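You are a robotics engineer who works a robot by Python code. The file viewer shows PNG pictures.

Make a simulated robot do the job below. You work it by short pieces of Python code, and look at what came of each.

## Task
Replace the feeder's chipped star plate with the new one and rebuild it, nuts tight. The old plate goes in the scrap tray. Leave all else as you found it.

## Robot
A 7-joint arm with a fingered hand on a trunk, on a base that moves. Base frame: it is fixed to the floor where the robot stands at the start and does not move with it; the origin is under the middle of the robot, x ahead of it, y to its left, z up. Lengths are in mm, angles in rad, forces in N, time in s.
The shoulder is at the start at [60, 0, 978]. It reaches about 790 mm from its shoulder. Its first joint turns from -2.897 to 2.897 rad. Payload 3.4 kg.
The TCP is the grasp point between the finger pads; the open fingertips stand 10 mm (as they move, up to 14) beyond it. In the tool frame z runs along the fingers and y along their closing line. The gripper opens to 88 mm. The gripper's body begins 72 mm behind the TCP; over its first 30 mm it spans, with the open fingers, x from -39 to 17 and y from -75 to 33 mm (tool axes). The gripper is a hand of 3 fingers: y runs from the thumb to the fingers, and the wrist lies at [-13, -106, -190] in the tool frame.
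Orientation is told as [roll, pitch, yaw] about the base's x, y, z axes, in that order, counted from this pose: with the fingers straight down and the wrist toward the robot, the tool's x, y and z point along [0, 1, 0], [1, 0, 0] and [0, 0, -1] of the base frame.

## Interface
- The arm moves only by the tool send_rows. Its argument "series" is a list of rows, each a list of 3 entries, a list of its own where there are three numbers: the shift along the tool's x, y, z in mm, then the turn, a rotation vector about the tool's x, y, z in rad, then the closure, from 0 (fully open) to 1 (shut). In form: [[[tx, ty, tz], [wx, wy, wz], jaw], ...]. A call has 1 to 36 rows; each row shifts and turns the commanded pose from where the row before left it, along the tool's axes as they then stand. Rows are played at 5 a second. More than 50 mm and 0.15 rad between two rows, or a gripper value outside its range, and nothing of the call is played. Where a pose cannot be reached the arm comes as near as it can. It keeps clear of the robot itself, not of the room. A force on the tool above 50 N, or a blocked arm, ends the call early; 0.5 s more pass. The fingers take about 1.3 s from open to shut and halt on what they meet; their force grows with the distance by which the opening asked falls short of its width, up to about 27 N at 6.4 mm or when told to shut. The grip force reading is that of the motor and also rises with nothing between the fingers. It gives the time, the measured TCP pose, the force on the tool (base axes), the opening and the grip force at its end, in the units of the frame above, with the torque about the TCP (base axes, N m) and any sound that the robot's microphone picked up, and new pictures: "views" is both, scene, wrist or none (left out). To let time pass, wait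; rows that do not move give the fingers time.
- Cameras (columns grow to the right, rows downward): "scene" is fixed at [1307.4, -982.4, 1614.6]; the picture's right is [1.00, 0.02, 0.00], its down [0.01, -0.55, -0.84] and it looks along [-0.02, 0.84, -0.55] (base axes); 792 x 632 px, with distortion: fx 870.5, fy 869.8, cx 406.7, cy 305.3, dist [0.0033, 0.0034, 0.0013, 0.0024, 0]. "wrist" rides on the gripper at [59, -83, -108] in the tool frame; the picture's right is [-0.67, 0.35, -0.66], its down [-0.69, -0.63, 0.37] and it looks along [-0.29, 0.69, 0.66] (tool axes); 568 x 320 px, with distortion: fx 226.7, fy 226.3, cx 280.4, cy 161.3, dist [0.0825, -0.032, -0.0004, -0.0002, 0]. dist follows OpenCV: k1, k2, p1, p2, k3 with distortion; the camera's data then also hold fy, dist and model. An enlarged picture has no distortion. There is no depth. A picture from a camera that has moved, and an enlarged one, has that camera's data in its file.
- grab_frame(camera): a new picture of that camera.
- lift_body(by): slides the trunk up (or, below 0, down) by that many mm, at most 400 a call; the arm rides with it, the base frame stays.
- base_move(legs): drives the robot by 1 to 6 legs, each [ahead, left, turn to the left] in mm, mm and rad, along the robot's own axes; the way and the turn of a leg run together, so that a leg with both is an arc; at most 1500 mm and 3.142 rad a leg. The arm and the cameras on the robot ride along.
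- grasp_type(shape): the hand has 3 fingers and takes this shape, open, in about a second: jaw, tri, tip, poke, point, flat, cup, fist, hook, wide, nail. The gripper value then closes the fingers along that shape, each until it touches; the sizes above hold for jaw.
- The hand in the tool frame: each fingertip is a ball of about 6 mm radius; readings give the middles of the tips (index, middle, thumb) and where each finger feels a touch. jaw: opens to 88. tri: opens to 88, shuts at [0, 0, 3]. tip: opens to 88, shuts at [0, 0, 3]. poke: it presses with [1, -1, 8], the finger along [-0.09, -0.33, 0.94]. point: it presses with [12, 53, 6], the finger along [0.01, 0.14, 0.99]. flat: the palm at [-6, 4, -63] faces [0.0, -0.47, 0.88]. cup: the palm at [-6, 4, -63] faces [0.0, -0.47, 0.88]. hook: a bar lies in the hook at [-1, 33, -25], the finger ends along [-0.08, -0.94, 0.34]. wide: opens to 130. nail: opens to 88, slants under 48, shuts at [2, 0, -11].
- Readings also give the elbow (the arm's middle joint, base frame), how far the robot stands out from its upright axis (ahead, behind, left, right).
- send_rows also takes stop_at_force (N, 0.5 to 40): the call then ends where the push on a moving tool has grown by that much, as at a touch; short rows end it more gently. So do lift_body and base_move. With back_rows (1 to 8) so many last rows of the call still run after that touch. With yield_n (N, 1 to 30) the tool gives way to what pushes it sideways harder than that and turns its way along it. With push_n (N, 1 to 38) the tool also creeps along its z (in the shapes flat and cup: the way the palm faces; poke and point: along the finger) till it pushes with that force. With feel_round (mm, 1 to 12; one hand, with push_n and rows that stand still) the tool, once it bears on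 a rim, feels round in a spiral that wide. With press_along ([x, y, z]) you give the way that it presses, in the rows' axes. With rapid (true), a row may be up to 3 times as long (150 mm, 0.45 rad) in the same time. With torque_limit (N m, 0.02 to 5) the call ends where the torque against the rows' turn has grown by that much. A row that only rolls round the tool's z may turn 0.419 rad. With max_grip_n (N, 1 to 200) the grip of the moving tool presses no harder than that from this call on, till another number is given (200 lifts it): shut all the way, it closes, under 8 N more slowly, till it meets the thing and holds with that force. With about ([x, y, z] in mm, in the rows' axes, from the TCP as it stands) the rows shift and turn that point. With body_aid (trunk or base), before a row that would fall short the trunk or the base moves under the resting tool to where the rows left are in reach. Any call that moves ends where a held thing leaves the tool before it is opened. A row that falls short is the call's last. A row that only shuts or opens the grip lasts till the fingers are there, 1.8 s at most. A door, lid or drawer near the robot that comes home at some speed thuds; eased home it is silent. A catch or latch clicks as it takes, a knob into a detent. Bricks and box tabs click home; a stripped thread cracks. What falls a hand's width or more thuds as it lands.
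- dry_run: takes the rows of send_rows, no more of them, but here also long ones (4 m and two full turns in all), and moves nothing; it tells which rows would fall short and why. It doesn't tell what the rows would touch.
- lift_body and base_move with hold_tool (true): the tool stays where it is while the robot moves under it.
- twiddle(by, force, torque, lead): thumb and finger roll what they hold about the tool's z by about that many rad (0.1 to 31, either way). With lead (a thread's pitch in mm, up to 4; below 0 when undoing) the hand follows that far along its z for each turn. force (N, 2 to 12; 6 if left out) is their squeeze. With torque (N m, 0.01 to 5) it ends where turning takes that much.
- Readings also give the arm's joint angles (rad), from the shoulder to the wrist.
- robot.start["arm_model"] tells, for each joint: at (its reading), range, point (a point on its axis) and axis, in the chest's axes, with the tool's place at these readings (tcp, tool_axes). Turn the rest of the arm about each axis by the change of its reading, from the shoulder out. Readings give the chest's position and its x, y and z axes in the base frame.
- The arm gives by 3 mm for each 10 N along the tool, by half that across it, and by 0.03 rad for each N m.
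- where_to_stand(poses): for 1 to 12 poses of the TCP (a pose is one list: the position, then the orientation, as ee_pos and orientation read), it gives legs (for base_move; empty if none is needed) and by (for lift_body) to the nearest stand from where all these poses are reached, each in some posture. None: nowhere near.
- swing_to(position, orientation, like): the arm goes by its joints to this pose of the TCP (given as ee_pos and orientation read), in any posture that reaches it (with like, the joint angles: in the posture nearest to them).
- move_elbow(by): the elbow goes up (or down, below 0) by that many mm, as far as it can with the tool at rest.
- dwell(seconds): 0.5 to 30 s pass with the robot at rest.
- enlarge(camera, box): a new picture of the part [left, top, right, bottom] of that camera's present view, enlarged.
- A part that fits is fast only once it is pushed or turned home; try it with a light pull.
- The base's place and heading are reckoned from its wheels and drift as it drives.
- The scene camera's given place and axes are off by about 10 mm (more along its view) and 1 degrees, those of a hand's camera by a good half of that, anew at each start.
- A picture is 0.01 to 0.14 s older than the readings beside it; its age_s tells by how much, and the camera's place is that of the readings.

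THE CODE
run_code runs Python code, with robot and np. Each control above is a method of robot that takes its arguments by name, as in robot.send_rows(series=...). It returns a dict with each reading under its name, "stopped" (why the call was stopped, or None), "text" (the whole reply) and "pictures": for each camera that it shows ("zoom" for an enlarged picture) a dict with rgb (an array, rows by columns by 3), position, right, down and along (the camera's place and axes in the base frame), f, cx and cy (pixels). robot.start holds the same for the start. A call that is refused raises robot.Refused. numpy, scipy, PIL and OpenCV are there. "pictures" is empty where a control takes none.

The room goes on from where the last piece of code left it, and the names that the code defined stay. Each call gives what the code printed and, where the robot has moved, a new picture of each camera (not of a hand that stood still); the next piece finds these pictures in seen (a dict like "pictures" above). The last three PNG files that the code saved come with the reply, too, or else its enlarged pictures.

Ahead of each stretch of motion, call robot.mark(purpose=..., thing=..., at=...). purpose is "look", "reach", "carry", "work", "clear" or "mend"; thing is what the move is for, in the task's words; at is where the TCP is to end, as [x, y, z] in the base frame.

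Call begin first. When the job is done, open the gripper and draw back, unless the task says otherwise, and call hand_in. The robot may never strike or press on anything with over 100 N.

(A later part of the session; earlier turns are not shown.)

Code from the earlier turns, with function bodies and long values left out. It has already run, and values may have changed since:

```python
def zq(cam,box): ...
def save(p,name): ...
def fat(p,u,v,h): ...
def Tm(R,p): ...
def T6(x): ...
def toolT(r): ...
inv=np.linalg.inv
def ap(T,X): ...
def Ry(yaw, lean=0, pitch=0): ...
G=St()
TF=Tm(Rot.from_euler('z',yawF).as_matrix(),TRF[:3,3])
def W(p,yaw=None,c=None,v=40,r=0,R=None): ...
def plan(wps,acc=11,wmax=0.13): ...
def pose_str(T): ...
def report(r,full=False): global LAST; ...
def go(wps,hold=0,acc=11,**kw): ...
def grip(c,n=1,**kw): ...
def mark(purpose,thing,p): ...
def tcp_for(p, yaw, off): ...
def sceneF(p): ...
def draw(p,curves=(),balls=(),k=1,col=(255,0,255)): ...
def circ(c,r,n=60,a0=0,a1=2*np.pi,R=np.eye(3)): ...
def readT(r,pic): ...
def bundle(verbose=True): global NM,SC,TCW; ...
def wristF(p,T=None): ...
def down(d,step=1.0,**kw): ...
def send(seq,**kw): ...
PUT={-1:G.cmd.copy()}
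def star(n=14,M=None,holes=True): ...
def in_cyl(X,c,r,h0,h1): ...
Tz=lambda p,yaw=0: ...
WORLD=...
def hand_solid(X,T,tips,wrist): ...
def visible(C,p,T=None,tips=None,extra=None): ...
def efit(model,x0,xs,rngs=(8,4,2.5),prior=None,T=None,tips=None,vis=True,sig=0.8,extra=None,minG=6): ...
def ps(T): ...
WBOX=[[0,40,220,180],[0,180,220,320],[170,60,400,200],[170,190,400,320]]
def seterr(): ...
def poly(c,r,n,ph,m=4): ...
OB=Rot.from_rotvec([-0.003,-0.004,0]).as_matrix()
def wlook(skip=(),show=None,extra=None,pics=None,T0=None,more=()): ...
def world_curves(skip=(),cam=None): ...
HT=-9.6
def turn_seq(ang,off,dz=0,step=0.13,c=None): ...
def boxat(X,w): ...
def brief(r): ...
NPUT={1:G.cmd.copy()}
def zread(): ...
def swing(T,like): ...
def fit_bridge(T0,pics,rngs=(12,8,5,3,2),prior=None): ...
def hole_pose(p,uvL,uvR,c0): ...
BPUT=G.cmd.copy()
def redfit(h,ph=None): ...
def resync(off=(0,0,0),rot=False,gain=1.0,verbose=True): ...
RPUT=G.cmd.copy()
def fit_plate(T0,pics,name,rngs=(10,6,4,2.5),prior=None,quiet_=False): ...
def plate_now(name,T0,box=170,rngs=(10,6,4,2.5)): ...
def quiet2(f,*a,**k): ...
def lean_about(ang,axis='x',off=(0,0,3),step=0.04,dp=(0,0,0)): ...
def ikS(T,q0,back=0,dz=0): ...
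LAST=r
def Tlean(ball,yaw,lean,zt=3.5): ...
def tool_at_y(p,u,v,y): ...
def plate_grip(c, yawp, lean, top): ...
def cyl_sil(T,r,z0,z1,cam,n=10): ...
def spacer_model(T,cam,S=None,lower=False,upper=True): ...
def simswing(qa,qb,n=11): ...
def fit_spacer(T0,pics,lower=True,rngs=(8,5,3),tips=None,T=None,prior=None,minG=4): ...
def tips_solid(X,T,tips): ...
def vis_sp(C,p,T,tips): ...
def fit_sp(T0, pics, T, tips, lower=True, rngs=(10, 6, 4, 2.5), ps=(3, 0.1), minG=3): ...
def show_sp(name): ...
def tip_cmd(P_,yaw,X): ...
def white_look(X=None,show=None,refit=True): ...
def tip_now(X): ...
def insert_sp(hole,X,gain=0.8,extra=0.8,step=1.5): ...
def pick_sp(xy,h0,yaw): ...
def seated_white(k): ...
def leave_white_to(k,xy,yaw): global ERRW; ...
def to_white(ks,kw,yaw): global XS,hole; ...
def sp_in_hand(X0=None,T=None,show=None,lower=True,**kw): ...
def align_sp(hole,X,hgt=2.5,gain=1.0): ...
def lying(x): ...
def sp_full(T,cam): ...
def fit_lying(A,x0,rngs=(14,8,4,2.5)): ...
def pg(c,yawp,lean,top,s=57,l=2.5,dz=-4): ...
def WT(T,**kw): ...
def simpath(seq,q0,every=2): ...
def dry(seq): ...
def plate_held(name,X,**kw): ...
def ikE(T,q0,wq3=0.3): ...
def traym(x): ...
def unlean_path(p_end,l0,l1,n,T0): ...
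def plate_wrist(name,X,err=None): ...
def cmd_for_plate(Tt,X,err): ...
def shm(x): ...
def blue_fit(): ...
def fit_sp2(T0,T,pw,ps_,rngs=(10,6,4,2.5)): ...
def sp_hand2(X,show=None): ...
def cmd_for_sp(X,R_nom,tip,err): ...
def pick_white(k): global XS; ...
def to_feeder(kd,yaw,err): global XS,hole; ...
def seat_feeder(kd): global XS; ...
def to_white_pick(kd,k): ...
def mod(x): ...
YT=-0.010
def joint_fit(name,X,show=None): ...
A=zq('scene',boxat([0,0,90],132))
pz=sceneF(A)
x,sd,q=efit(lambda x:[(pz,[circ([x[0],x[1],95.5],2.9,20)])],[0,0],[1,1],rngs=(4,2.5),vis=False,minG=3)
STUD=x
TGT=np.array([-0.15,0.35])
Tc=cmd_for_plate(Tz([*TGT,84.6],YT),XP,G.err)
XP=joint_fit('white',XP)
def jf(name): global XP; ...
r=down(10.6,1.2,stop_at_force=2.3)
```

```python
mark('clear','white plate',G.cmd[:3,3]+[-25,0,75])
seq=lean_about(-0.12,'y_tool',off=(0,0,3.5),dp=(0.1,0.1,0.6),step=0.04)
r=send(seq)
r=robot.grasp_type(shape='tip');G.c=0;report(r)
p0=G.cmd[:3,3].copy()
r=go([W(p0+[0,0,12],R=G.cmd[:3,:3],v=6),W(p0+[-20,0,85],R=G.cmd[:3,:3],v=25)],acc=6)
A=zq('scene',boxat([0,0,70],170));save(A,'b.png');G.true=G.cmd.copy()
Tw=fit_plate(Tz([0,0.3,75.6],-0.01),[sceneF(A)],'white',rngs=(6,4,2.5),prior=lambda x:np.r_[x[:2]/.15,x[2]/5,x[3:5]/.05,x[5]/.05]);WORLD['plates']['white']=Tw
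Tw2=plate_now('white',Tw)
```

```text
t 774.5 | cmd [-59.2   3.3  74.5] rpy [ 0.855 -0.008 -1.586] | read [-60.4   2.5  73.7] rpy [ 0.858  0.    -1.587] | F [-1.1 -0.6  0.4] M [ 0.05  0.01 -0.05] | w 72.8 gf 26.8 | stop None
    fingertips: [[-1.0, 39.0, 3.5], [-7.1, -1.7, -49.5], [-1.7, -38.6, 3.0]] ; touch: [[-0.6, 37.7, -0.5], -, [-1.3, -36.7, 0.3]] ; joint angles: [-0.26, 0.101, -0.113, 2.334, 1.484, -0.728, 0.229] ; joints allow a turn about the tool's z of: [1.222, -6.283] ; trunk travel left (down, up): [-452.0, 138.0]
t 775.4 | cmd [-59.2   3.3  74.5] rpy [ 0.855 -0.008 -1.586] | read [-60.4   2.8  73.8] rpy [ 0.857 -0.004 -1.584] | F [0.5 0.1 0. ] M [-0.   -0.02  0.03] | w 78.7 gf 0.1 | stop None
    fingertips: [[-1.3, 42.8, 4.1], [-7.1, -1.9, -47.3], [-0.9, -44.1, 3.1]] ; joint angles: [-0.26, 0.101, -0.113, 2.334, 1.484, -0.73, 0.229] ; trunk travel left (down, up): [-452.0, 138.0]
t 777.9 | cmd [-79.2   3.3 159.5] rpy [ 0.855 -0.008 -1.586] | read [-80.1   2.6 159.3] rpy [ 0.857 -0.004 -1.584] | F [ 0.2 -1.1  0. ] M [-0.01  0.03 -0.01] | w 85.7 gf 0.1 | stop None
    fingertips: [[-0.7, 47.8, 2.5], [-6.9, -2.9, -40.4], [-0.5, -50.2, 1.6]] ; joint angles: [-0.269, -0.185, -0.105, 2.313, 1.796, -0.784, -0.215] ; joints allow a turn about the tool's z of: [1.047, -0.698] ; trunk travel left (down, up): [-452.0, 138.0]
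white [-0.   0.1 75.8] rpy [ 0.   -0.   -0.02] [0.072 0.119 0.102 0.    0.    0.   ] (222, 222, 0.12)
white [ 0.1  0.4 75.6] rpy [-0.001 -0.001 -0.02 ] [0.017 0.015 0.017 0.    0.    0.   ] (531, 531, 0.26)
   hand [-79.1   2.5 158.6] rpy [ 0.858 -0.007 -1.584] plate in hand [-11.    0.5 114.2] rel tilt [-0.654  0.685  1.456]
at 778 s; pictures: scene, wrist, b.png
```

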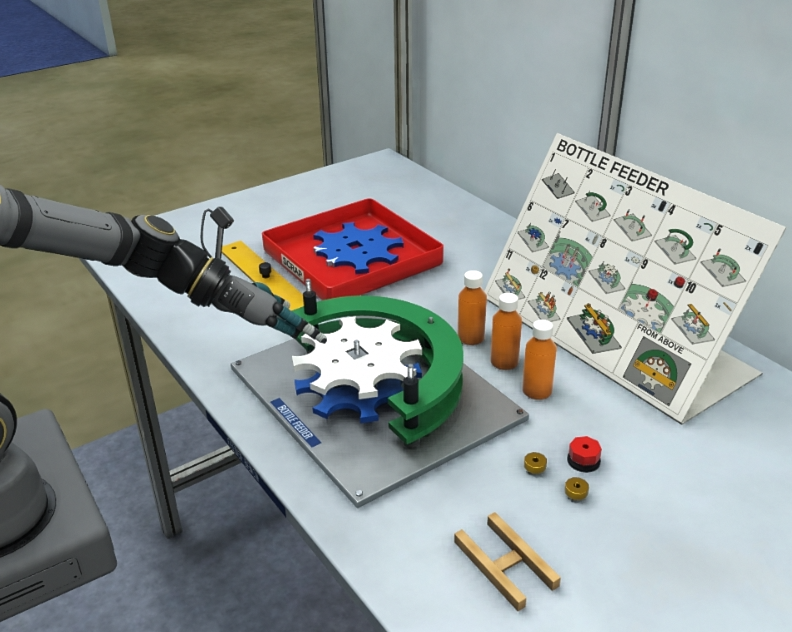

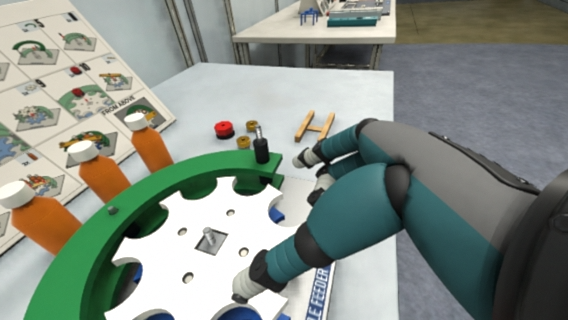

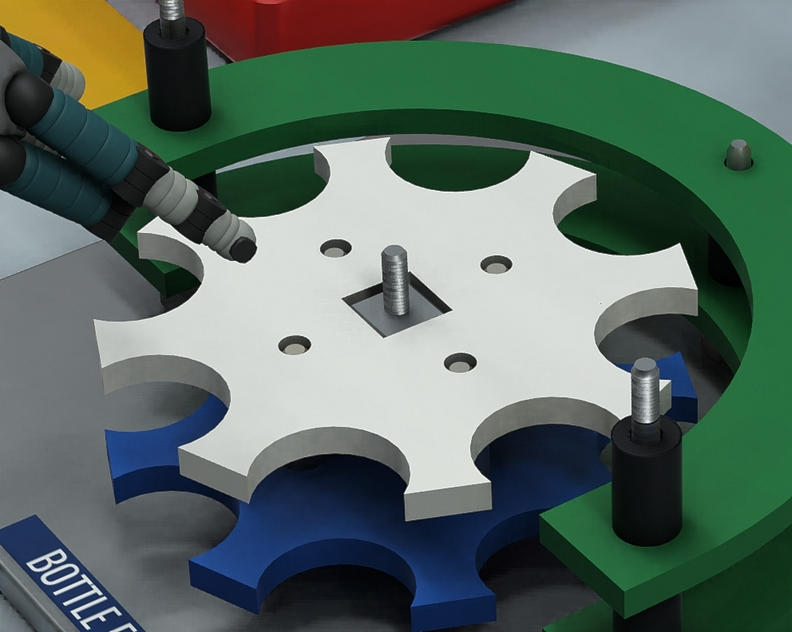

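```python
print(NPUT,RPUT,BPUT,PUT)
A=zq('scene',boxat([172,-284,5],132));pz=sceneF(A);best=None
for ph0 in np.arange(0,np.pi/4-1e-6,np.pi/24):
    mn=lambda x:[(pz,poly([x[1],x[2],HT+26.3-.3],20.9,8,x[0],8)+[circ([x[1],x[2],HT+26.3],4.46,16)])]
    try: x,sd,q=efit(mn,[ph0,172,-284],[.01,1,1],rngs=(16,10,5,3),vis=False,minG=4)
    except Exception: continue
    if best is None or q[1]>best[1][1]: best=(x,q)
print(best);RED=best[0];save(draw(pz,mn(RED)[0][1]),'a.png')
Tch=Tm(np.array(LAST['chest axes']).T,LAST['chest position'])
for yaw in (-0.5,0):
    Tb=Tm(Ry(yaw),[RED[1]-125.4,RED[2]+26.5,175]);qb,e,_,_=ikS(Tb,[0.6,0.6,0,1.3,0,0.9,-0.2]);print(yaw,qb.round(2),e)
    simswing(np.array(LAST['joint angles']),qb)
```

```text
{1: array([[   0.479,    0.878,    0.   ,  120.719],
       [   0.878,   -0.479,    0.   , -318.684],
       [   0.   ,    0.   ,   -1.   ,   -0.351],
       [   0.   ,    0.   ,    0.   ,    1.   ]]), -1: array([[   0.389,    0.921,    0.   ,  112.389],
       [   0.921,   -0.389,    0.   , -257.079],
       [   0.   ,    0.   ,   -1.   ,    2.349],
       [   0.   ,    0.   ,    0.   ,    1.   ]])} [[   0.479    0.878    0.     174.719]
 [   0.878   -0.479    0.    -282.684]
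 [   0.       0.      -1.      11.449]
 [   0.       0.       0.       1.   ]] [[ -0.      1.      0.     47.   ]
 [  1.      0.      0.    391.   ]
 [  0.      0.     -1.     14.649]
 [  0.      0.      0.      1.   ]] {-1: array([[   0.343,    0.939,    0.   ,  222.4  ],
       [   0.939,   -0.343,    0.   , -133.   ],
       [   0.   ,    0.   ,   -1.   ,  104.7  ],
       [   0.   ,    0.   ,    0.   ,    1.   ]]), 0: array([[  0.199,   0.98 ,   0.   , 230.103],
       [  0.98 ,  -0.199,   0.   , -52.98 ],
       [  0.   ,   0.   ,  -1.   , 105.449],
       [  0.   ,   0.   ,   0.   ,   1.   ]]), 1: array([[ -0.   ,   1.   ,   0.   , 229.7  ],
       [  1.   ,   0.   ,   0.   ,  27.   ],
       [  0.   ,   0.   ,  -1.   , 104.949],
       [  0.   ,   0.   ,   0.   ,   1.   ]])}
(array([   0.695,  170.248, -281.755]), (80, 75, 0.23))
-0.5 [ 0.55  0.98  0.03  0.38  0.04  1.14 -0.09] 0.00024062293468918867
0.0 [-79.   2. 159.] z [ 0.75 -0.01 -0.66] cam [-121.   86.  275.] wr [-229.  110.  274.] el [-508.   73.  410.]
0.1 [ -8.  10. 207.] z [ 0.82  0.1  -0.56] cam [-78.  90. 311.] wr [-188.   95.  296.] el [-479.   79.  409.]
0.2 [ 49.  17. 246.] z [ 0.84  0.2  -0.51] cam [-42.  90. 338.] wr [-150.   74.  316.] el [-449.   80.  406.]
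0.3 [ 93.  20. 273.] z [ 0.81  0.29 -0.51] cam [-12.  85. 355.] wr [-115.   49.  332.] el [-419.   76.  399.]
0.4 [124.  15. 286.] z [ 0.76  0.35 -0.55] cam [ 11.  72. 363.] wr [-85.  19. 345.] el [-391.   67.  388.]
0.5 [144.  -1. 284.] z [ 0.68  0.37 -0.63] cam [ 28.  51. 361.] wr [-61. -15. 356.] el [-366.   54.  374.]
0.6 [152. -30. 271.] z [ 0.58  0.34 -0.73] cam [ 39.  21. 352.] wr [-44. -52. 363.] el [-343.   37.  357.]
0.7 [148. -73. 249.] z [ 0.47  0.28 -0.84] cam [ 42. -17. 337.] wr [-34. -92. 367.] el [-325.   18.  338.]
0.8 [ 129. -128.  223.] z [ 0.33  0.18 -0.92] cam [ 37. -62. 320.] wr [ -32. -133.  369.] el [-312.   -4.  315.]
0.9 [  95. -191.  197.] z [ 0.18  0.08 -0.98] cam [  24. -112.  301.] wr [ -39. -175.  368.] el [-304.  -28.  291.]
1.0 [  45. -255.  175.] z [ 0. -0. -1.] cam [   0. -164.  283.] wr [ -54. -216.  365.] el [-300.  -51.  264.]
0 [ 0.65  1.07  0.16  0.24  0.25  1.26 -0.66] 15.099432974240864
0.0 [-79.   2. 159.] z [ 0.75 -0.01 -0.66] cam [-121.   86.  275.] wr [-229.  110.  274.] el [-508.   73.  410.]
0.1 [ -6.  15. 205.] z [ 0.8   0.11 -0.59] cam [-75.  95. 309.] wr [-185.   96.  297.] el [-476.   80.  409.]
0.2 [ 54.  25. 243.] z [ 0.81  0.21 -0.55] cam [-36.  99. 335.] wr [-144.   77.  317.] el [-444.   80.  405.]
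0.3 [100.  30. 270.] z [ 0.77  0.3  -0.56] cam [ -6.  95. 350.] wr [-107.   51.  334.] el [-412.   75.  396.]
0.4 [133.  26. 283.] z [ 0.72  0.35 -0.6 ] cam [ 16.  82. 356.] wr [-76.  19. 346.] el [-383.   64.  384.]
0.5 [152.  10. 284.] z [ 0.64  0.36 -0.68] cam [ 30.  58. 353.] wr [-51. -18. 356.] el [-357.   48.  368.]
0.6 [159. -20. 273.] z [ 0.56  0.33 -0.76] cam [ 35.  23. 342.] wr [-35. -60. 362.] el [-335.   27.  348.]
0.7 [153. -64. 253.] z [ 0.46  0.26 -0.85] cam [ 31. -21. 327.] wr [ -29. -107.  365.] el [-318.    4.  326.]
0.8 [ 131. -120.  227.] z [ 0.34  0.16 -0.93] cam [ 16. -74. 309.] wr [ -33. -156.  365.] el [-308.  -22.  300.]
0.9 [  93. -184.  199.] z [ 0.2   0.06 -0.98] cam [ -10. -130.  291.] wr [ -49. -206.  362.] el [-303.  -48.  273.]
1.0 [  37. -249.  171.] z [ 0.04 -0.03 -1.  ] cam [ -49. -186.  274.] wr [ -77. -255.  356.] el [-304.  -73.  243.]
at 778 s; pictures: a.png
```

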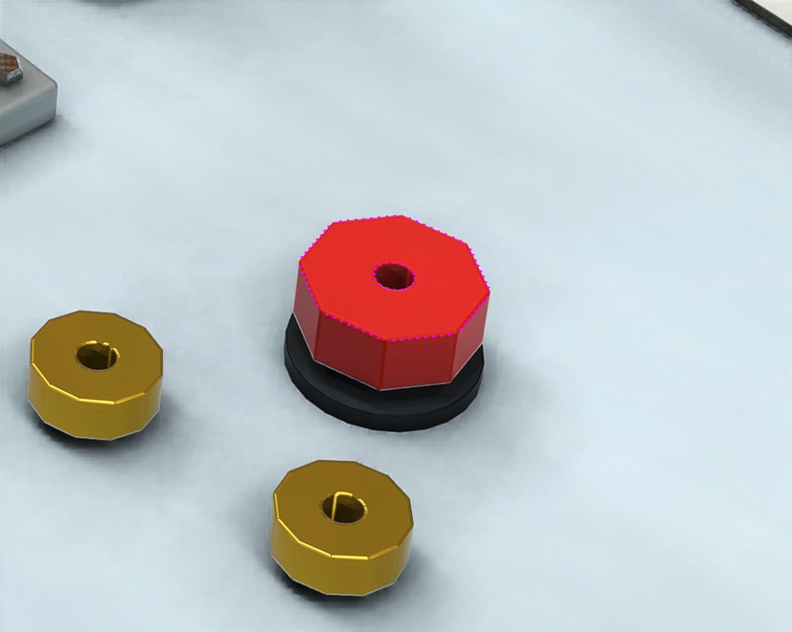

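```python
yR=RED[0]-np.pi/8-np.pi/4;print(yR)
Tb=Tm(Ry(yR),[-35,-215,160]);qb,e,_,_=ikS(Tb,[0.55,0.6,0,1.2,0,0.9,-0.1]);print(qb.round(2),e)
simswing(np.array(LAST['joint angles']),qb,6)
mark('reach','red hub nut',[RED[1],RED[2],13])
r=robot.grasp_type(shape='jaw');G.c=0
r=swing(Tb,qb)
TF_far=TF.copy();Tbefore=inv(TF)@toolT(r);Bb=r['robot x, y, heading']
r=robot.base_move(legs=[[126.5,-20.3,0.0]]);Ba=r['robot x, y, heading'];print(Bb,Ba)
Tafter=inv(TF)@toolT(r)
Mb=inv(TF)@Tz([Ba[0],Ba[1],0],Ba[2])@inv(Tz([Bb[0],Bb[1],0],Bb[2]))@TF
G.cmd=Mb@G.cmd;report(r)
Tch=Tm(np.array(r['chest axes']).T,r['chest position'])
print(TF)
```

```text
-0.48356477795058184
[ 0.61  0.39  0.04  1.37  0.09  0.74 -0.18] 1.1462830717829477e-05
0.0 [-79.   2. 159.] z [ 0.75 -0.01 -0.66] cam [-121.   86.  275.] wr [-229.  110.  274.] el [-508.   73.  410.]
0.2 [ -1.  -3. 212.] z [ 0.8   0.12 -0.58] cam [-78.  79. 309.] wr [-188.   71.  295.] el [-479.   78.  410.]
0.4 [ 44. -16. 234.] z [ 0.74  0.22 -0.63] cam [-51.  60. 319.] wr [-156.   22.  313.] el [-450.   73.  406.]
0.6 [ 56. -52. 223.] z [ 0.58  0.23 -0.78] cam [-41.  20. 310.] wr [-134.  -38.  328.] el [-423.   57.  399.]
0.8 [  32. -120.  191.] z [ 0.33  0.13 -0.93] cam [-49. -43. 289.] wr [-126. -105.  341.] el [-402.   33.  388.]
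1.0 [ -35. -215.  160.] z [ 0. -0. -1.] cam [ -81. -124.  268.] wr [-135. -177.  350.] el [-390.    2.  375.]
t 781.8 | cmd [ -35. -215.  160.] rpy [ 0.     0.    -0.484] | read [ -35.2 -214.   160.9] rpy [ 0.004 -0.002 -0.488] | F [-0.3 -0.   0.1] M [ 0.01 -0.02  0.01] | w 87.3 gf 0.1 | stop None
    fingertips: [[5.3, 48.8, 2.3], [-9.0, 50.5, 2.9], [-0.5, -50.2, 1.6]] ; joint angles: [0.565, 0.396, -0.014, 1.361, 0.131, 0.745, -0.201] ; trunk travel left (down, up): [-452.0, 138.0]
[704.0, -279.6, 0.595] [817.5, -224.2, 0.597]
t 783.4 | cmd [  89.7 -237.3  160. ] rpy [ 0.     0.    -0.482] | read [  90.9 -243.1  160.8] rpy [ 0.003 -0.002 -0.488] | F [0.5 0.3 0.4] M [ 0.02 -0.   -0.02] | w 87.3 gf 0.0 | stop None
    fingertips: [[5.3, 48.8, 2.3], [-9.0, 50.5, 2.9], [-0.5, -50.2, 1.6]] ; joint angles: [0.565, 0.396, -0.014, 1.363, 0.131, 0.745, -0.199] ; trunk travel left (down, up): [-451.0, 139.0]
[[   0.802   -0.597    0.    1199.513]
 [   0.597    0.802    0.     -14.206]
 [   0.       0.       1.     831.151]
 [   0.       0.       0.       1.   ]]
at 783 s; pictures: scene, wrist
```

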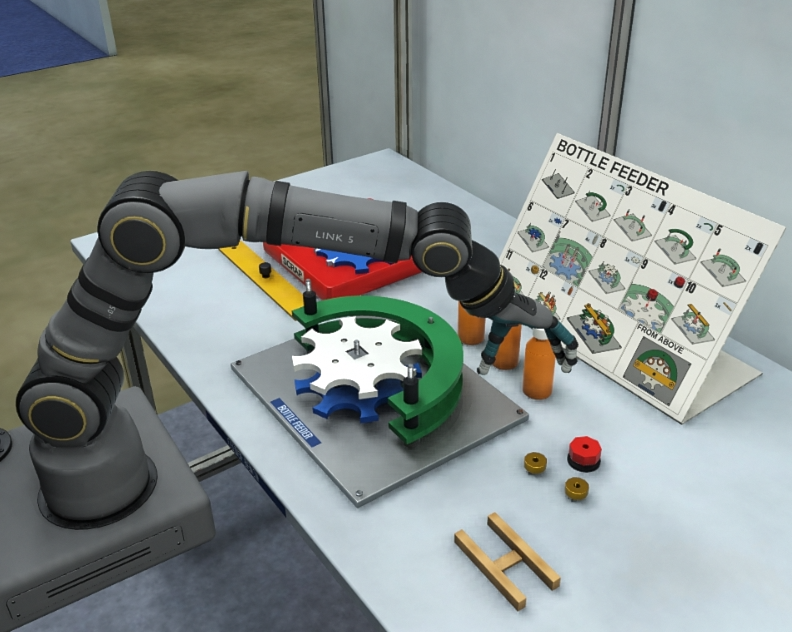

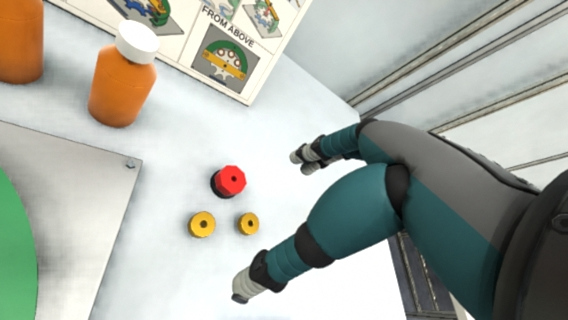

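```python
HB=17.2
def brass_fit(c0,h,ph=None,p=None):
    p=p or sceneF(zq('scene',boxat([*c0,h],132)));best=None
    for ph0 in (np.arange(0,np.pi/6-1e-6,np.pi/24) if ph is None else [ph]):
        mn=lambda x:[(p,poly([x[1],x[2],h-.3],14.87,12,x[0],5)+[circ([x[1],x[2],h],4.95,16)])]
        try: x,sd,q=efit(mn,[ph0,*c0],[.01,1,1],rngs=(12,8,5,3),vis=False,minG=4)
        except Exception: continue
        if best is None or q[1]>best[1][1]: best=(x,q)
    print(best[0].round(3),best[1]);return best[0]
pz=sceneF(zq('scene',[500,420,632,525]))
c1=fat(seen['scene'],576.5,483,HT+HB);c2=fat(seen['scene'],535,458,HT+HB);print(c1,c2)
BR={1:brass_fit(c1[:2],HT+HB,p=pz),-1:brass_fit(c2[:2],HT+HB,p=pz)}
def red_curves(x,h): return poly([x[1],x[2],h-.3],20.9,8,x[0],8)+[circ([x[1],x[2],h],4.46,16)]
def brass_curves(x,h): return poly([x[1],x[2],h-.3],14.87,12,x[0],5)+[circ([x[1],x[2],h],4.95,16)]
WORLD['red']=np.array([RED[1],RED[2],HT-3.2]);WORLD['nuts']={s:np.array([*BR[s][1:],HT-1.5]) for s in BR}
NC=red_curves(RED,HT+26.3)+brass_curves(BR[1],HT+HB)+brass_curves(BR[-1],HT+HB)
pics=[zq('wrist',b) for b in WBOX];A_,B_=readT(LAST,pics[0]);print(pose_str(A_),pose_str(B_))
G.cmd[:3,3]=(A_[:3,3]+B_[:3,3])/2;G.cmd[:3,:3]=Ry(yR-0.002);G.err=np.zeros(3)
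T=wlook(skip=('bridge','old'),more=NC,pics=pics,show='a.png');seterr()
T=wlook(skip=('bridge','old'),more=NC,pics=pics,show='a.png');seterr()
```

```text
[ 120.171 -316.689    7.6  ] [ 109.015 -252.592    7.6  ]
[   0.62   117.986 -319.805] (67, 59, 0.2)
[   0.027  107.638 -255.141] (70, 61, 0.19)
[  90.9 -243.1  160.8] rpy [ 0.003 -0.002 -0.488] [  90.2 -241.9  159.8] rpy [ 0.004  0.    -0.488]
TRUE [  86.5 -238.7  161.4] rpy [ 0.002 -0.005 -0.487] true-cmd [-4.035  3.773  1.097 -0.001 -0.006 -0.001] | true-read [-4.4  4.4  0.6] [-3.7  3.2  1.6] sd [0.1  0.1  0.12] (394, 336, 0.42) coarse [-3.    3.   -0.75]
TRUE [  87.1 -239.   160.9] rpy [ 0.002 -0.004 -0.487] true-cmd [-3.474  3.477  0.534 -0.    -0.004 -0.002] | true-read [-3.8  4.1  0. ] [-3.1  2.9  1.1] sd [0.1  0.08 0.12] (405, 354, 0.44) coarse [-0.75  0.75  0.75]
at 783 s; pictures: a.png
```

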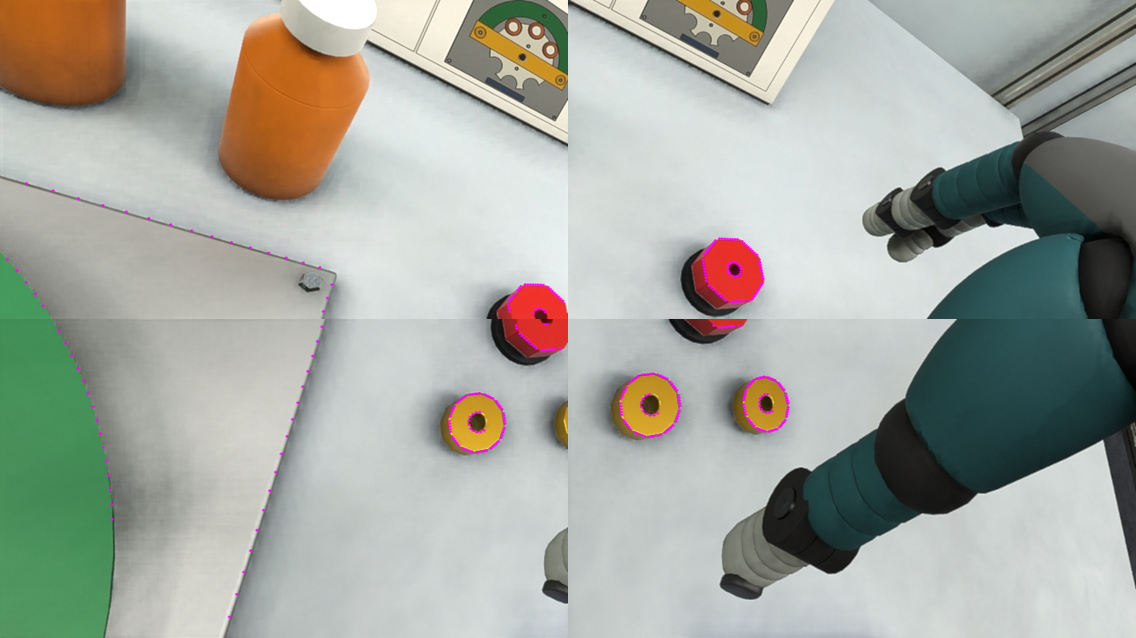

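```python
OFFR=np.array([-2,0.0,3.]);hR=HT+26.3-6.5
tg=tcp_for([RED[1],RED[2],hR],yR,OFFR)
r=go([W(tg-G.err+[-10,5,70],yaw=yR,c=0.35,r=40),W(tg-G.err+[0,0,24],yaw=yR,c=0.42,v=22)],acc=9)
T=wlook(skip=('bridge','old'),more=NC,show='a.png');seterr()
```

```text
t 785.6 | cmd [ 174.7 -283.5   36.7] rpy [ 0.     0.    -0.484] | read [ 174.1 -282.2   35.9] rpy [ 0.003 -0.002 -0.488] | F [ 0.4 -0.2  0.5] M [-0.    0.03  0.03] | w 49.4 gf 0.1 | stop None
    fingertips: [[5.0, 31.4, 3.3], [-9.3, 31.1, 3.7], [0.3, -31.8, 3.2]] ; joint angles: [0.539, 0.922, -0.016, 0.923, 0.126, 0.656, -0.175] ; joints allow a turn about the tool's z of: [0.873, -0.524] ; trunk travel left (down, up): [-451.0, 139.0]
TRUE [ 171.2 -280.3   36.9] rpy [ 0.002 -0.007 -0.487] true-cmd [-3.441  3.19   0.207 -0.002 -0.007 -0.004] | true-read [-2.9  2.   0.9] [-3.5  3.4  0.3] sd [0.04 0.03 0.07] (95, 92, 0.1) coarse [-0.75  0.    0.75]
at 786 s; pictures: scene, wrist, a.png
```

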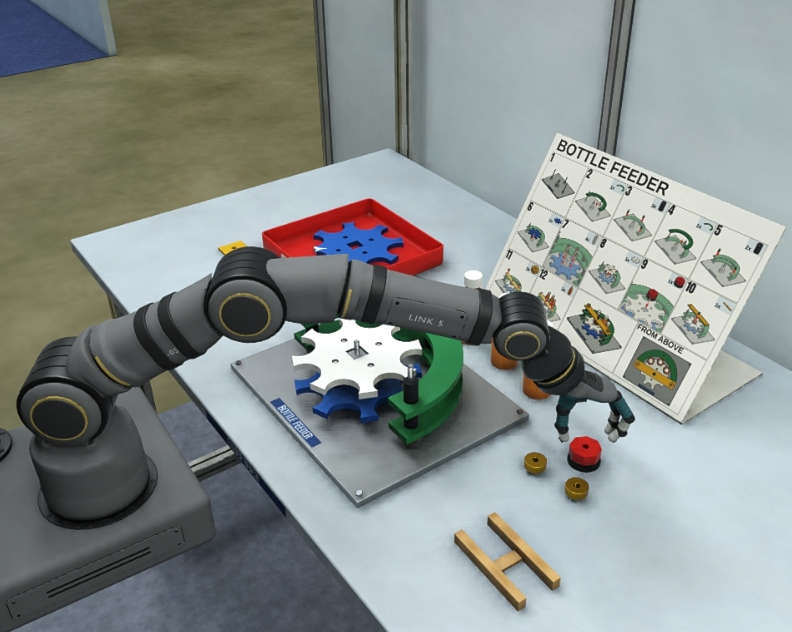

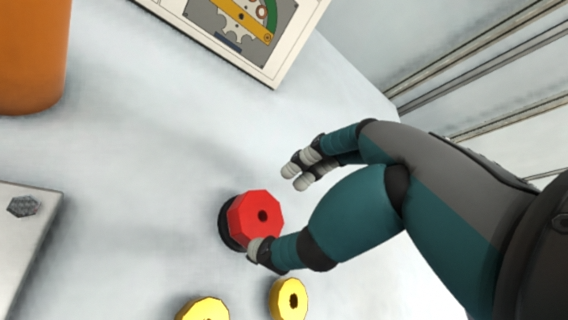

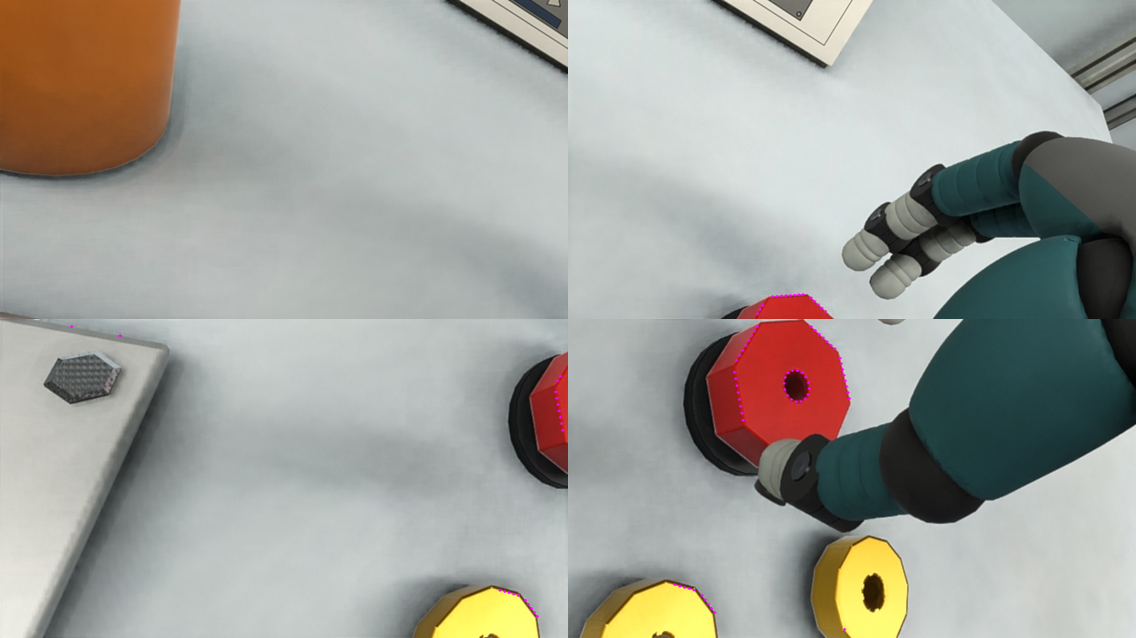

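```python
def nut_model(T,cam,kind):
    c=ap(inv(T),cam);th=np.arctan2(c[1],c[0])
    if kind=='red': n,r,rh,hk,low=8,20.9,4.46,14,(21.5,-26.3)
    else: n,r,rh,hk,low=12,14.87,4.95,10.8,None
    cs=poly([0,0,-.3],r,n,0,7 if n==8 else 5)+[circ([0,0,0],rh,16)]
    bot=poly([0,0,-hk+.2],r,n,0,7 if n==8 else 5)
    cs+=[b for k,b in enumerate(bot) if np.cos((k+.5)*2*np.pi/n-th)>.35]
    if low: cs.append(circ([0,0,low[1]],low[0],24,th-1.2,th+1.2))
    return [ap(T,c_) for c_ in cs]
def nut_in_hand(X,kind,show=None,T=None,rngs=(10,6,4,2.5),scene=True):
    T=G.true if T is None else T;tips=LAST['fingertips'];T0=T@X
    pics=[wristF(zq('wrist',[200,160,350,245]),T)]+([sceneF(zq('scene',boxat(T0[:3,3]-[0,0,8],132)))] if scene else [])
    for rg in (rngs,(4,2.5)):
        def vs(c,p):
            o=np.array(p['position']);d=o-c;d/=np.linalg.norm(d,axis=1)[:,None];Xs=c[:,None]+d[:,None]*np.arange(1.5,230,2.)[None,:,None]
            return ~(tips_solid(Xs,T,tips)|(hand_solid(Xs,T,tips,True)&(ap(inv(T),Xs)[...,2]<-30))).any(1)
        masks=[[vs(c,p) for c in nut_model(T0,p['position'],kind)] for p in pics];base=[[ap(inv(T0),c) for c in nut_model(T0,p['position'],kind)] for p in pics]
        def mod(x):
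            out=[]
            for p,ms,cs in zip(pics,masks,base):
                cc=[]
                for c,m in zip(cs,ms):
                    idx=np.where(m)[0]
                    for run in np.split(idx,np.where(np.diff(idx)>1)[0]+1):
                        if len(run)>=3: cc.append(ap(T0@T6(x),c[run]))
                if cc: out.append((p,cc))
            return out
        x,sd,q=efit(mod,np.zeros(6),[1,1,1,.02,.02,.02],rngs=rg,vis=False,prior=lambda x:np.r_[x[:3]/3,x[3:]/.1],minG=3)
        G.spm=mod(x);T0=T0@T6(x)
    X=inv(T)@T0;G.spq=q
    print(kind,'top',T0[:3,3].round(2),'axis',T0[:3,2].round(3),'yaw %.3f'%np.arctan2(T0[1,0],T0[0,0]),'| in hand',X[:3,3].round(1),q)
    if show: show_sp(show)
    return X
r=go([W(tg-G.err,yaw=yR,v=12)],hold=1)
r=grip(0.72,max_grip_n=12)
G.true=G.cmd.copy();G.true[:3,3]+=G.err;G.true[:3,:3]=OB@(inv(TF)@toolT(r))[:3,:3]
XR=nut_in_hand(inv(G.true)@Tz([RED[1],RED[2],HT+26.3],RED[0]),'red','a.png')
```

```text
t 787.0 | cmd [ 174.6 -283.2   13. ] rpy [ 0.     0.    -0.484] | read [ 174.4 -283.1   12.6] rpy [ 0.003 -0.002 -0.488] | F [-1.1  0.1 -0.3] M [ 0.01 -0.01  0.  ] | w 50.2 gf 0.0 | stop None
    fingertips: [[5.0, 31.4, 3.3], [-9.3, 31.1, 3.7], [0.3, -31.8, 3.2]] ; joint angles: [0.541, 0.949, -0.01, 0.951, 0.129, 0.6, -0.183] ; joints allow a turn about the tool's z of: [0.873, -0.524] ; trunk travel left (down, up): [-451.0, 139.0]
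t 788.2 | cmd [ 174.6 -283.2   13. ] rpy [ 0.     0.    -0.484] | read [ 174.5 -283.2   12.8] rpy [ 0.003 -0.002 -0.488] | F [ 0.3  0.2 -0.1] M [-0.02  0.    0.01] | w 32.5 gf 11.7 | stop None
    mean force: [0.08, -0.19, -0.02] ; fingertips: [[4.9, 22.8, 3.2], [-8.7, 23.0, 2.8], [-0.6, -22.4, 3.2]] ; touch: [[4.8, 19.4, 3.7], [-8.7, 19.8, 2.8], [-0.3, -19.4, 2.6]] ; joint angles: [0.541, 0.949, -0.01, 0.951, 0.129, 0.6, -0.183] ; joints allow a turn about the tool's z of: [0.873, -0.524] ; trunk travel left (down, up): [-451.0, 139.0]
red top [ 171.6  -281.95   15.95] axis [-0.008  0.002  1.   ] yaw 0.687 | in hand [-1.5  1.3 -2.7] (143, 96, 0.57)
at 788 s; pictures: scene, wrist, a.png
```

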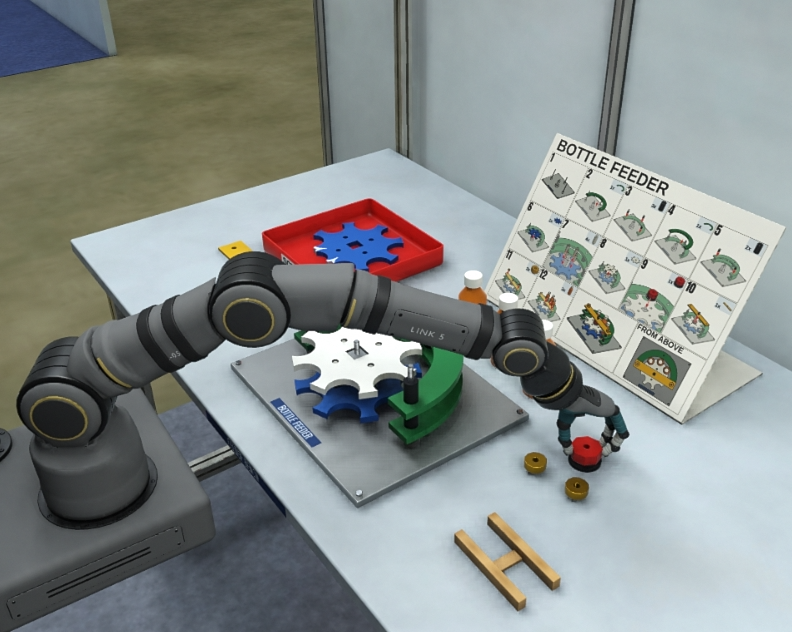

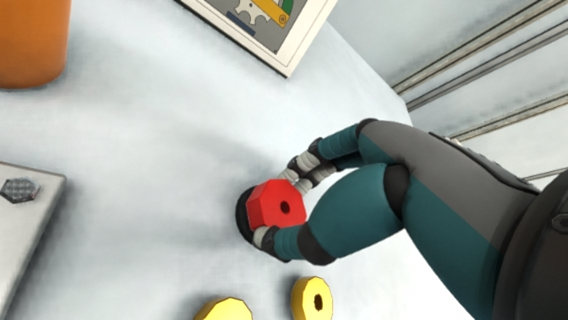

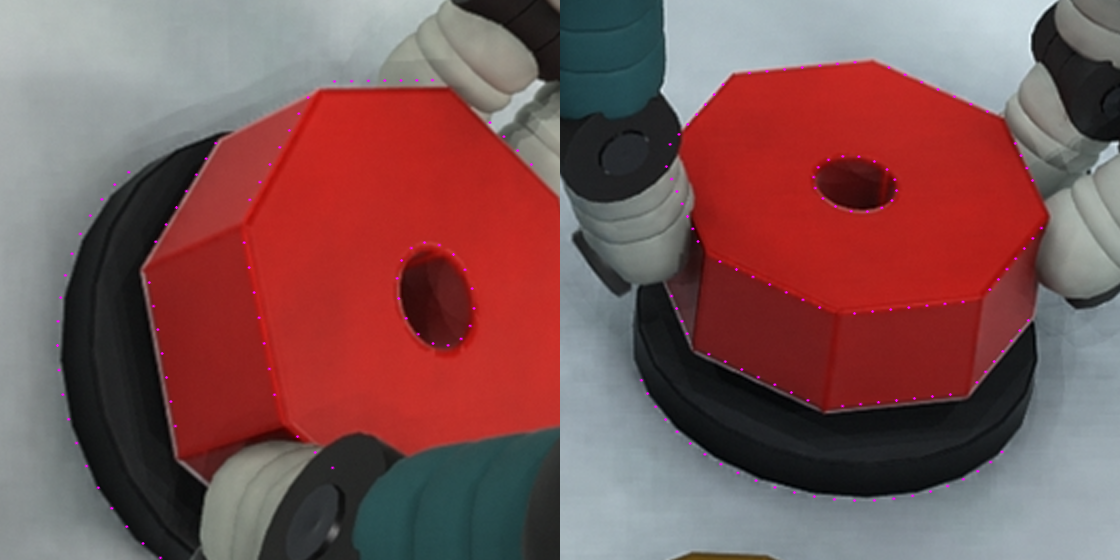

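```python
XR0=nut_in_hand(XR,'red',scene=False)
WORLD['red']=np.array([0,0,-500.])
YA,YB=1.963,-1.963
offb=ap(XR,[0,0,-26.3]);print(offb)
pa=tcp_for([*STUD,95.5+7],YA,offb)
mark('carry','red hub nut',tcp_for([*STUD,81],YA,offb))
p0=G.cmd[:3,3].copy()
seq=plan([W(p0+[-4,3,150],yaw=yR+.25,v=30,r=70),W([pa[0],pa[1],165],yaw=YA-.1,v=30,r=25),W(pa,yaw=YA,v=16)],acc=8);print(len(seq))
dry(seq)
r=send(seq+[seq[-1]])
G.err=np.zeros(3)
T=wlook(skip=('bridge','old'),show='b.png',extra=lambda Y:in_cyl(ap(inv(G.cmd@XR),Y),[0,0],23,-27,1));seterr()
XR=nut_in_hand(XR,'red','a.png')
print('foot',ap(G.true@XR,[0,0,-26.3]).round(2),STUD)
```

```text
red top [ 171.34 -282.74   15.18] axis [-0.014  0.007  1.   ] yaw 0.696 | in hand [-2.4  1.5 -2. ] (69, 57, 0.26)
[-1.55   1.348 23.557]
27
every row is in reach
fingertips at the last pose, as now bent (base frame): [[1176.0, -8.0, 954.0], [1184.0, 4.0, 954.0], [1218.0, -27.0, 954.0]]
t 794.2 | cmd [ -0.8  -1.4 126.1] rpy [0.    0.    1.963] | read [ -1.2   0.4 125. ] rpy [-0.002 -0.001  1.959] | F [ 0.   0.4 -0.3] M [ 0.    0.   -0.01] | w 32.3 gf 12.0 | stop None
    fingertips: [[4.9, 22.8, 3.2], [-8.7, 23.0, 2.8], [-0.6, -22.4, 3.2]] ; touch: [[4.6, 19.1, 2.7], [-10.7, 20.2, 3.2], [-0.3, -18.8, 3.3]] ; joint angles: [0.813, 0.522, 0.721, 1.426, 0.213, 1.658, -2.128] ; joints allow a turn about the tool's z of: [4.887, -1.047] ; trunk travel left (down, up): [-451.0, 139.0]
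TRUE [ -0.7  -1.7 125.1] rpy [-0.005 -0.001  1.961] true-cmd [ 0.09  -0.244 -1.007  0.003 -0.004 -0.002] | true-read [ 0.5 -2.1  0. ] [-1.3  0.1 -1.2] sd [0.03 0.03 0.05] (275, 271, 0.14) coarse [ 0.   -0.75  0.  ]
red top [  0.9    0.52 127.21] axis [-0.003 -0.004  1.   ] yaw -3.140 | in hand [-2.3  1.4 -2.1] (141, 102, 0.45)
foot [  0.98   0.61 100.91] [0.105 0.413]
at 794 s; pictures: scene, wrist, b.png, a.png
```

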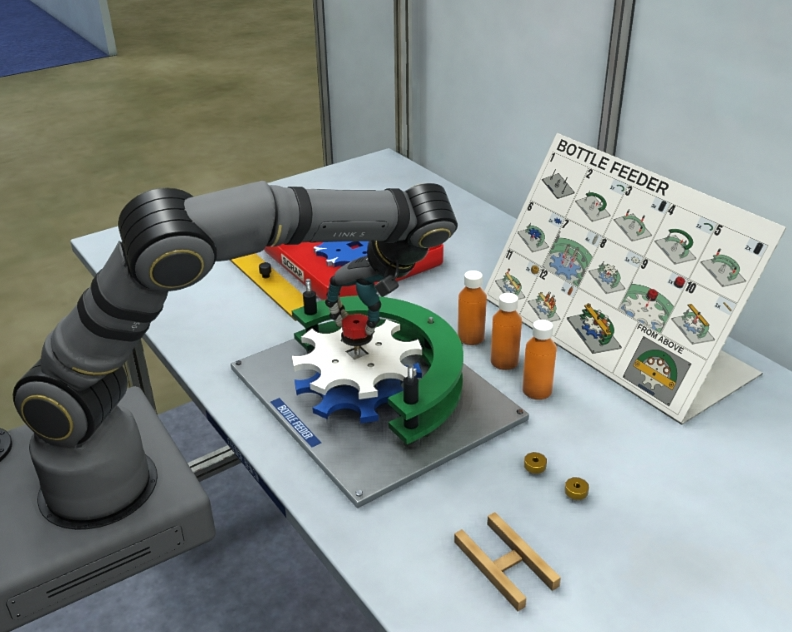

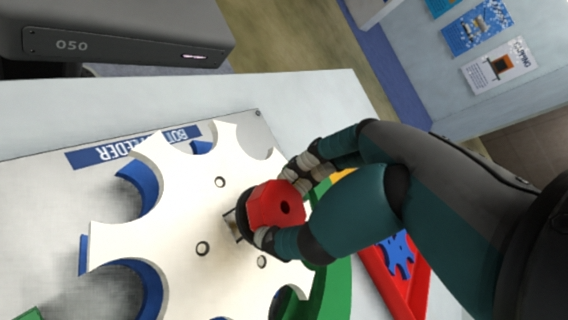

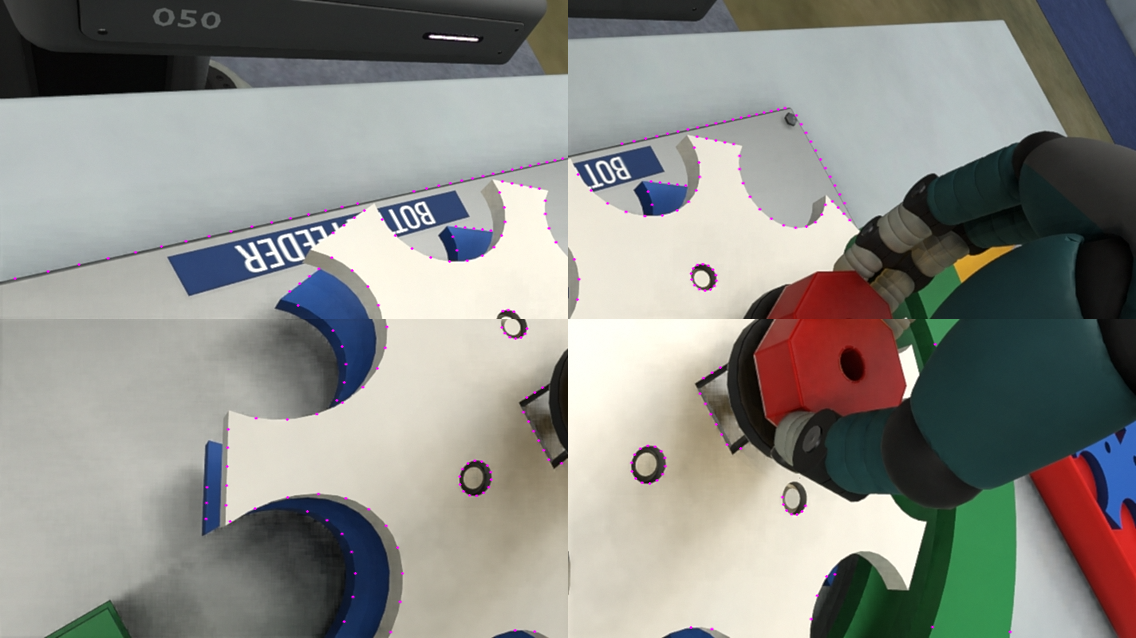

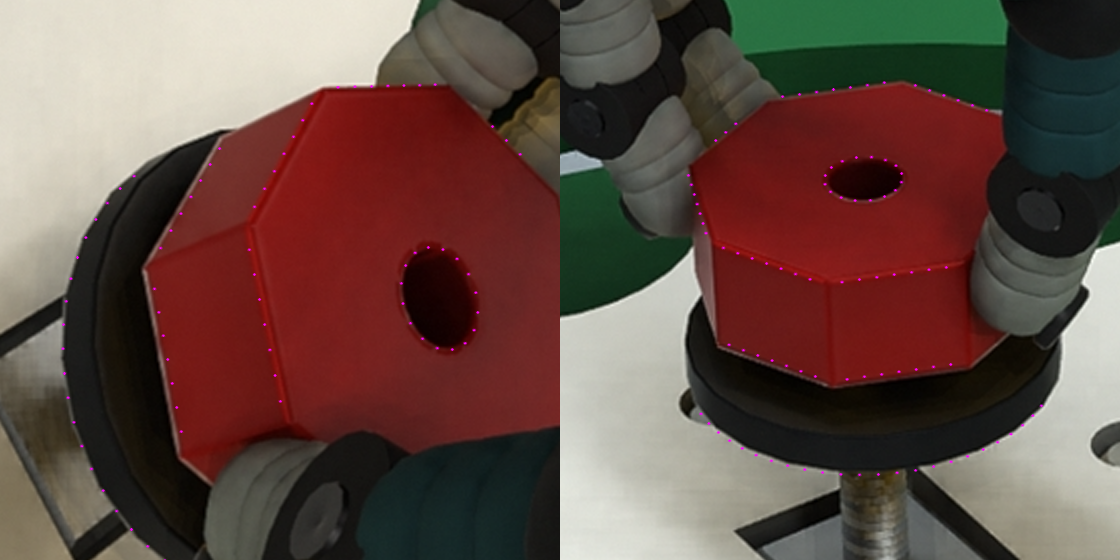

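```python
T0=G.cmd.copy();seq=[];n=12
for i in range(1,n+1):
    T=T0.copy();T[:3,3]+=[-0.8,-0.25,-23*i/n];seq.append((T,G.c))
r=send(seq,stop_at_force=2.3);print(brief(r))
ex=lambda Y:in_cyl(ap(inv(G.cmd@XR),Y),[0,0],23,-27,1)
T=wlook(skip=('bridge','old'),extra=ex);seterr()
XR=nut_in_hand(XR,'red','a.png')
```

```text
t 797.6 | cmd [ -1.6  -1.7 104.6] rpy [0.    0.    1.963] | read [ -1.2  -1.5 104.6] rpy [-0.002 -0.001  1.959] | F [ 1.4 -1.1  0.9] M [ 0.05 -0.03 -0.02] | w 32.3 gf 11.9 | stop stopped in row 12: the force on the tool changed by as much as was asked; the commanded pose now lies on the row's line, as far along as the tool got
    fingertips: [[4.9, 22.8, 3.2], [-8.7, 23.0, 2.8], [-0.6, -22.4, 3.2]] ; touch: [[4.7, 19.0, 2.5], [-10.0, 19.2, 2.9], [0.3, -19.1, 2.9]] ; joint angles: [0.817, 0.536, 0.714, 1.477, 0.202, 1.602, -2.15] ; joints allow a turn about the tool's z of: [5.411, -1.222] ; trunk travel left (down, up): [-451.0, 139.0] ; stopped in row 12: the force on the tool changed by as much as was asked; the commanded pose now lies on the row's line, as far along as the tool got
t 797.6 F [ 1.4 -1.1  0.9] Mz -0.02 w 32.3 gf 11.9
TRUE [ -1.7  -1.5 104.2] rpy [-0.005 -0.001  1.961] true-cmd [-0.082  0.132 -0.448  0.003 -0.004 -0.002] | true-read [-0.5 -0.1 -0.4] [-0.5  0.3 -0.4] sd [0.02 0.03 0.05] (245, 240, 0.16) coarse [-0.75  0.75  0.  ]
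red top [  0.03   0.71 106.32] axis [-0.003 -0.008  1.   ] yaw -3.136 | in hand [-2.5  1.4 -2.1] (139, 111, 0.42)
at 798 s; pictures: scene, wrist, a.png
```

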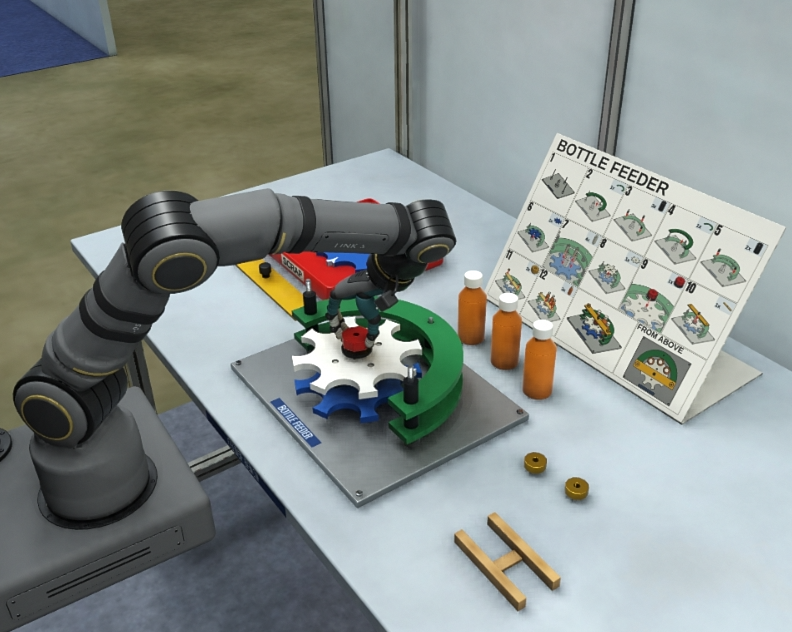

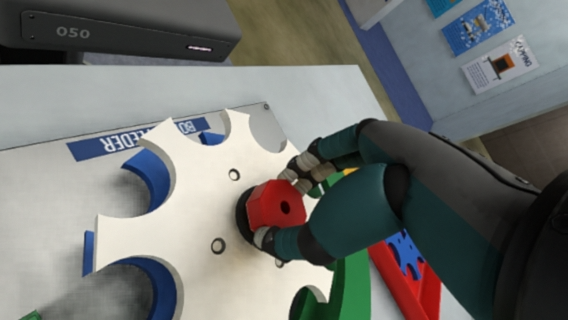

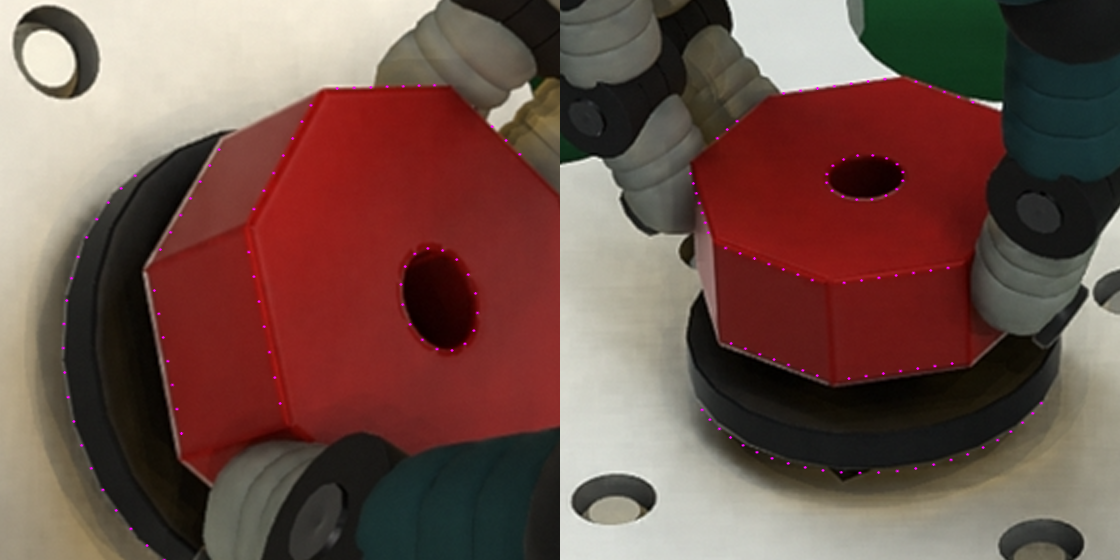

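```python
mark('work','red hub nut',tcp_for([*STUD,101.85-6.5],0,OFFR))
offn=np.array([-2.4,1.2,3.])
seq=turn_seq(YB-YA,offn,dz=-1.2,step=0.2);print(len(seq))
r=send(seq+[seq[-1]]*2,torque_limit=0.15);print(brief(r))
T=wlook(skip=('bridge','old'),extra=ex);seterr()
XR=nut_in_hand(XR,'red','a.png')
```

```text
21
t 802.2 | cmd [  2.8   0.5 103.4] rpy [ 0.     0.    -1.963] | read [  2.    0.7 101.8] rpy [ 0.004  0.    -1.973] | F [-1.9 -2.9  1. ] M [-0.02 -0.01  0.03] | w 31.7 gf 12.4 | stop None
    mean force: [-0.06, -2.83, 1.04] ; fingertips: [[4.2, 24.1, 2.9], [-10.1, 24.7, 3.3], [-0.3, -21.3, 3.5]] ; touch: [[3.4, 19.2, 2.9], [-9.4, 19.9, 4.1], [0.4, -19.3, 3.1]] ; joint angles: [1.976, -1.208, 1.401, 1.695, 0.562, 1.524, 1.325] ; joints allow a turn about the tool's z of: [1.396, -5.236] ; trunk travel left (down, up): [-451.0, 139.0]
t 802.2 F [-1.7 -2.2  1. ] Mz 0.03 w 31.7 gf 12.4
TRUE [  2.8   1.1 103.2] rpy [ 0.005 -0.001 -1.971] true-cmd [-0.002  0.565 -0.278 -0.002 -0.004 -0.008] | true-read [0.9 0.4 1.3] [-0.1  0.4  0.3] sd [0.02 0.02 0.04] (358, 344, 0.22) coarse [0.   0.75 0.75]
red top [  0.06   0.61 106.27] axis [0.001 0.004 1.   ] yaw -0.779 | in hand [-2.3  1.5 -3.1] (95, 83, 0.28)
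at 802 s; pictures: scene, wrist, a.png
```

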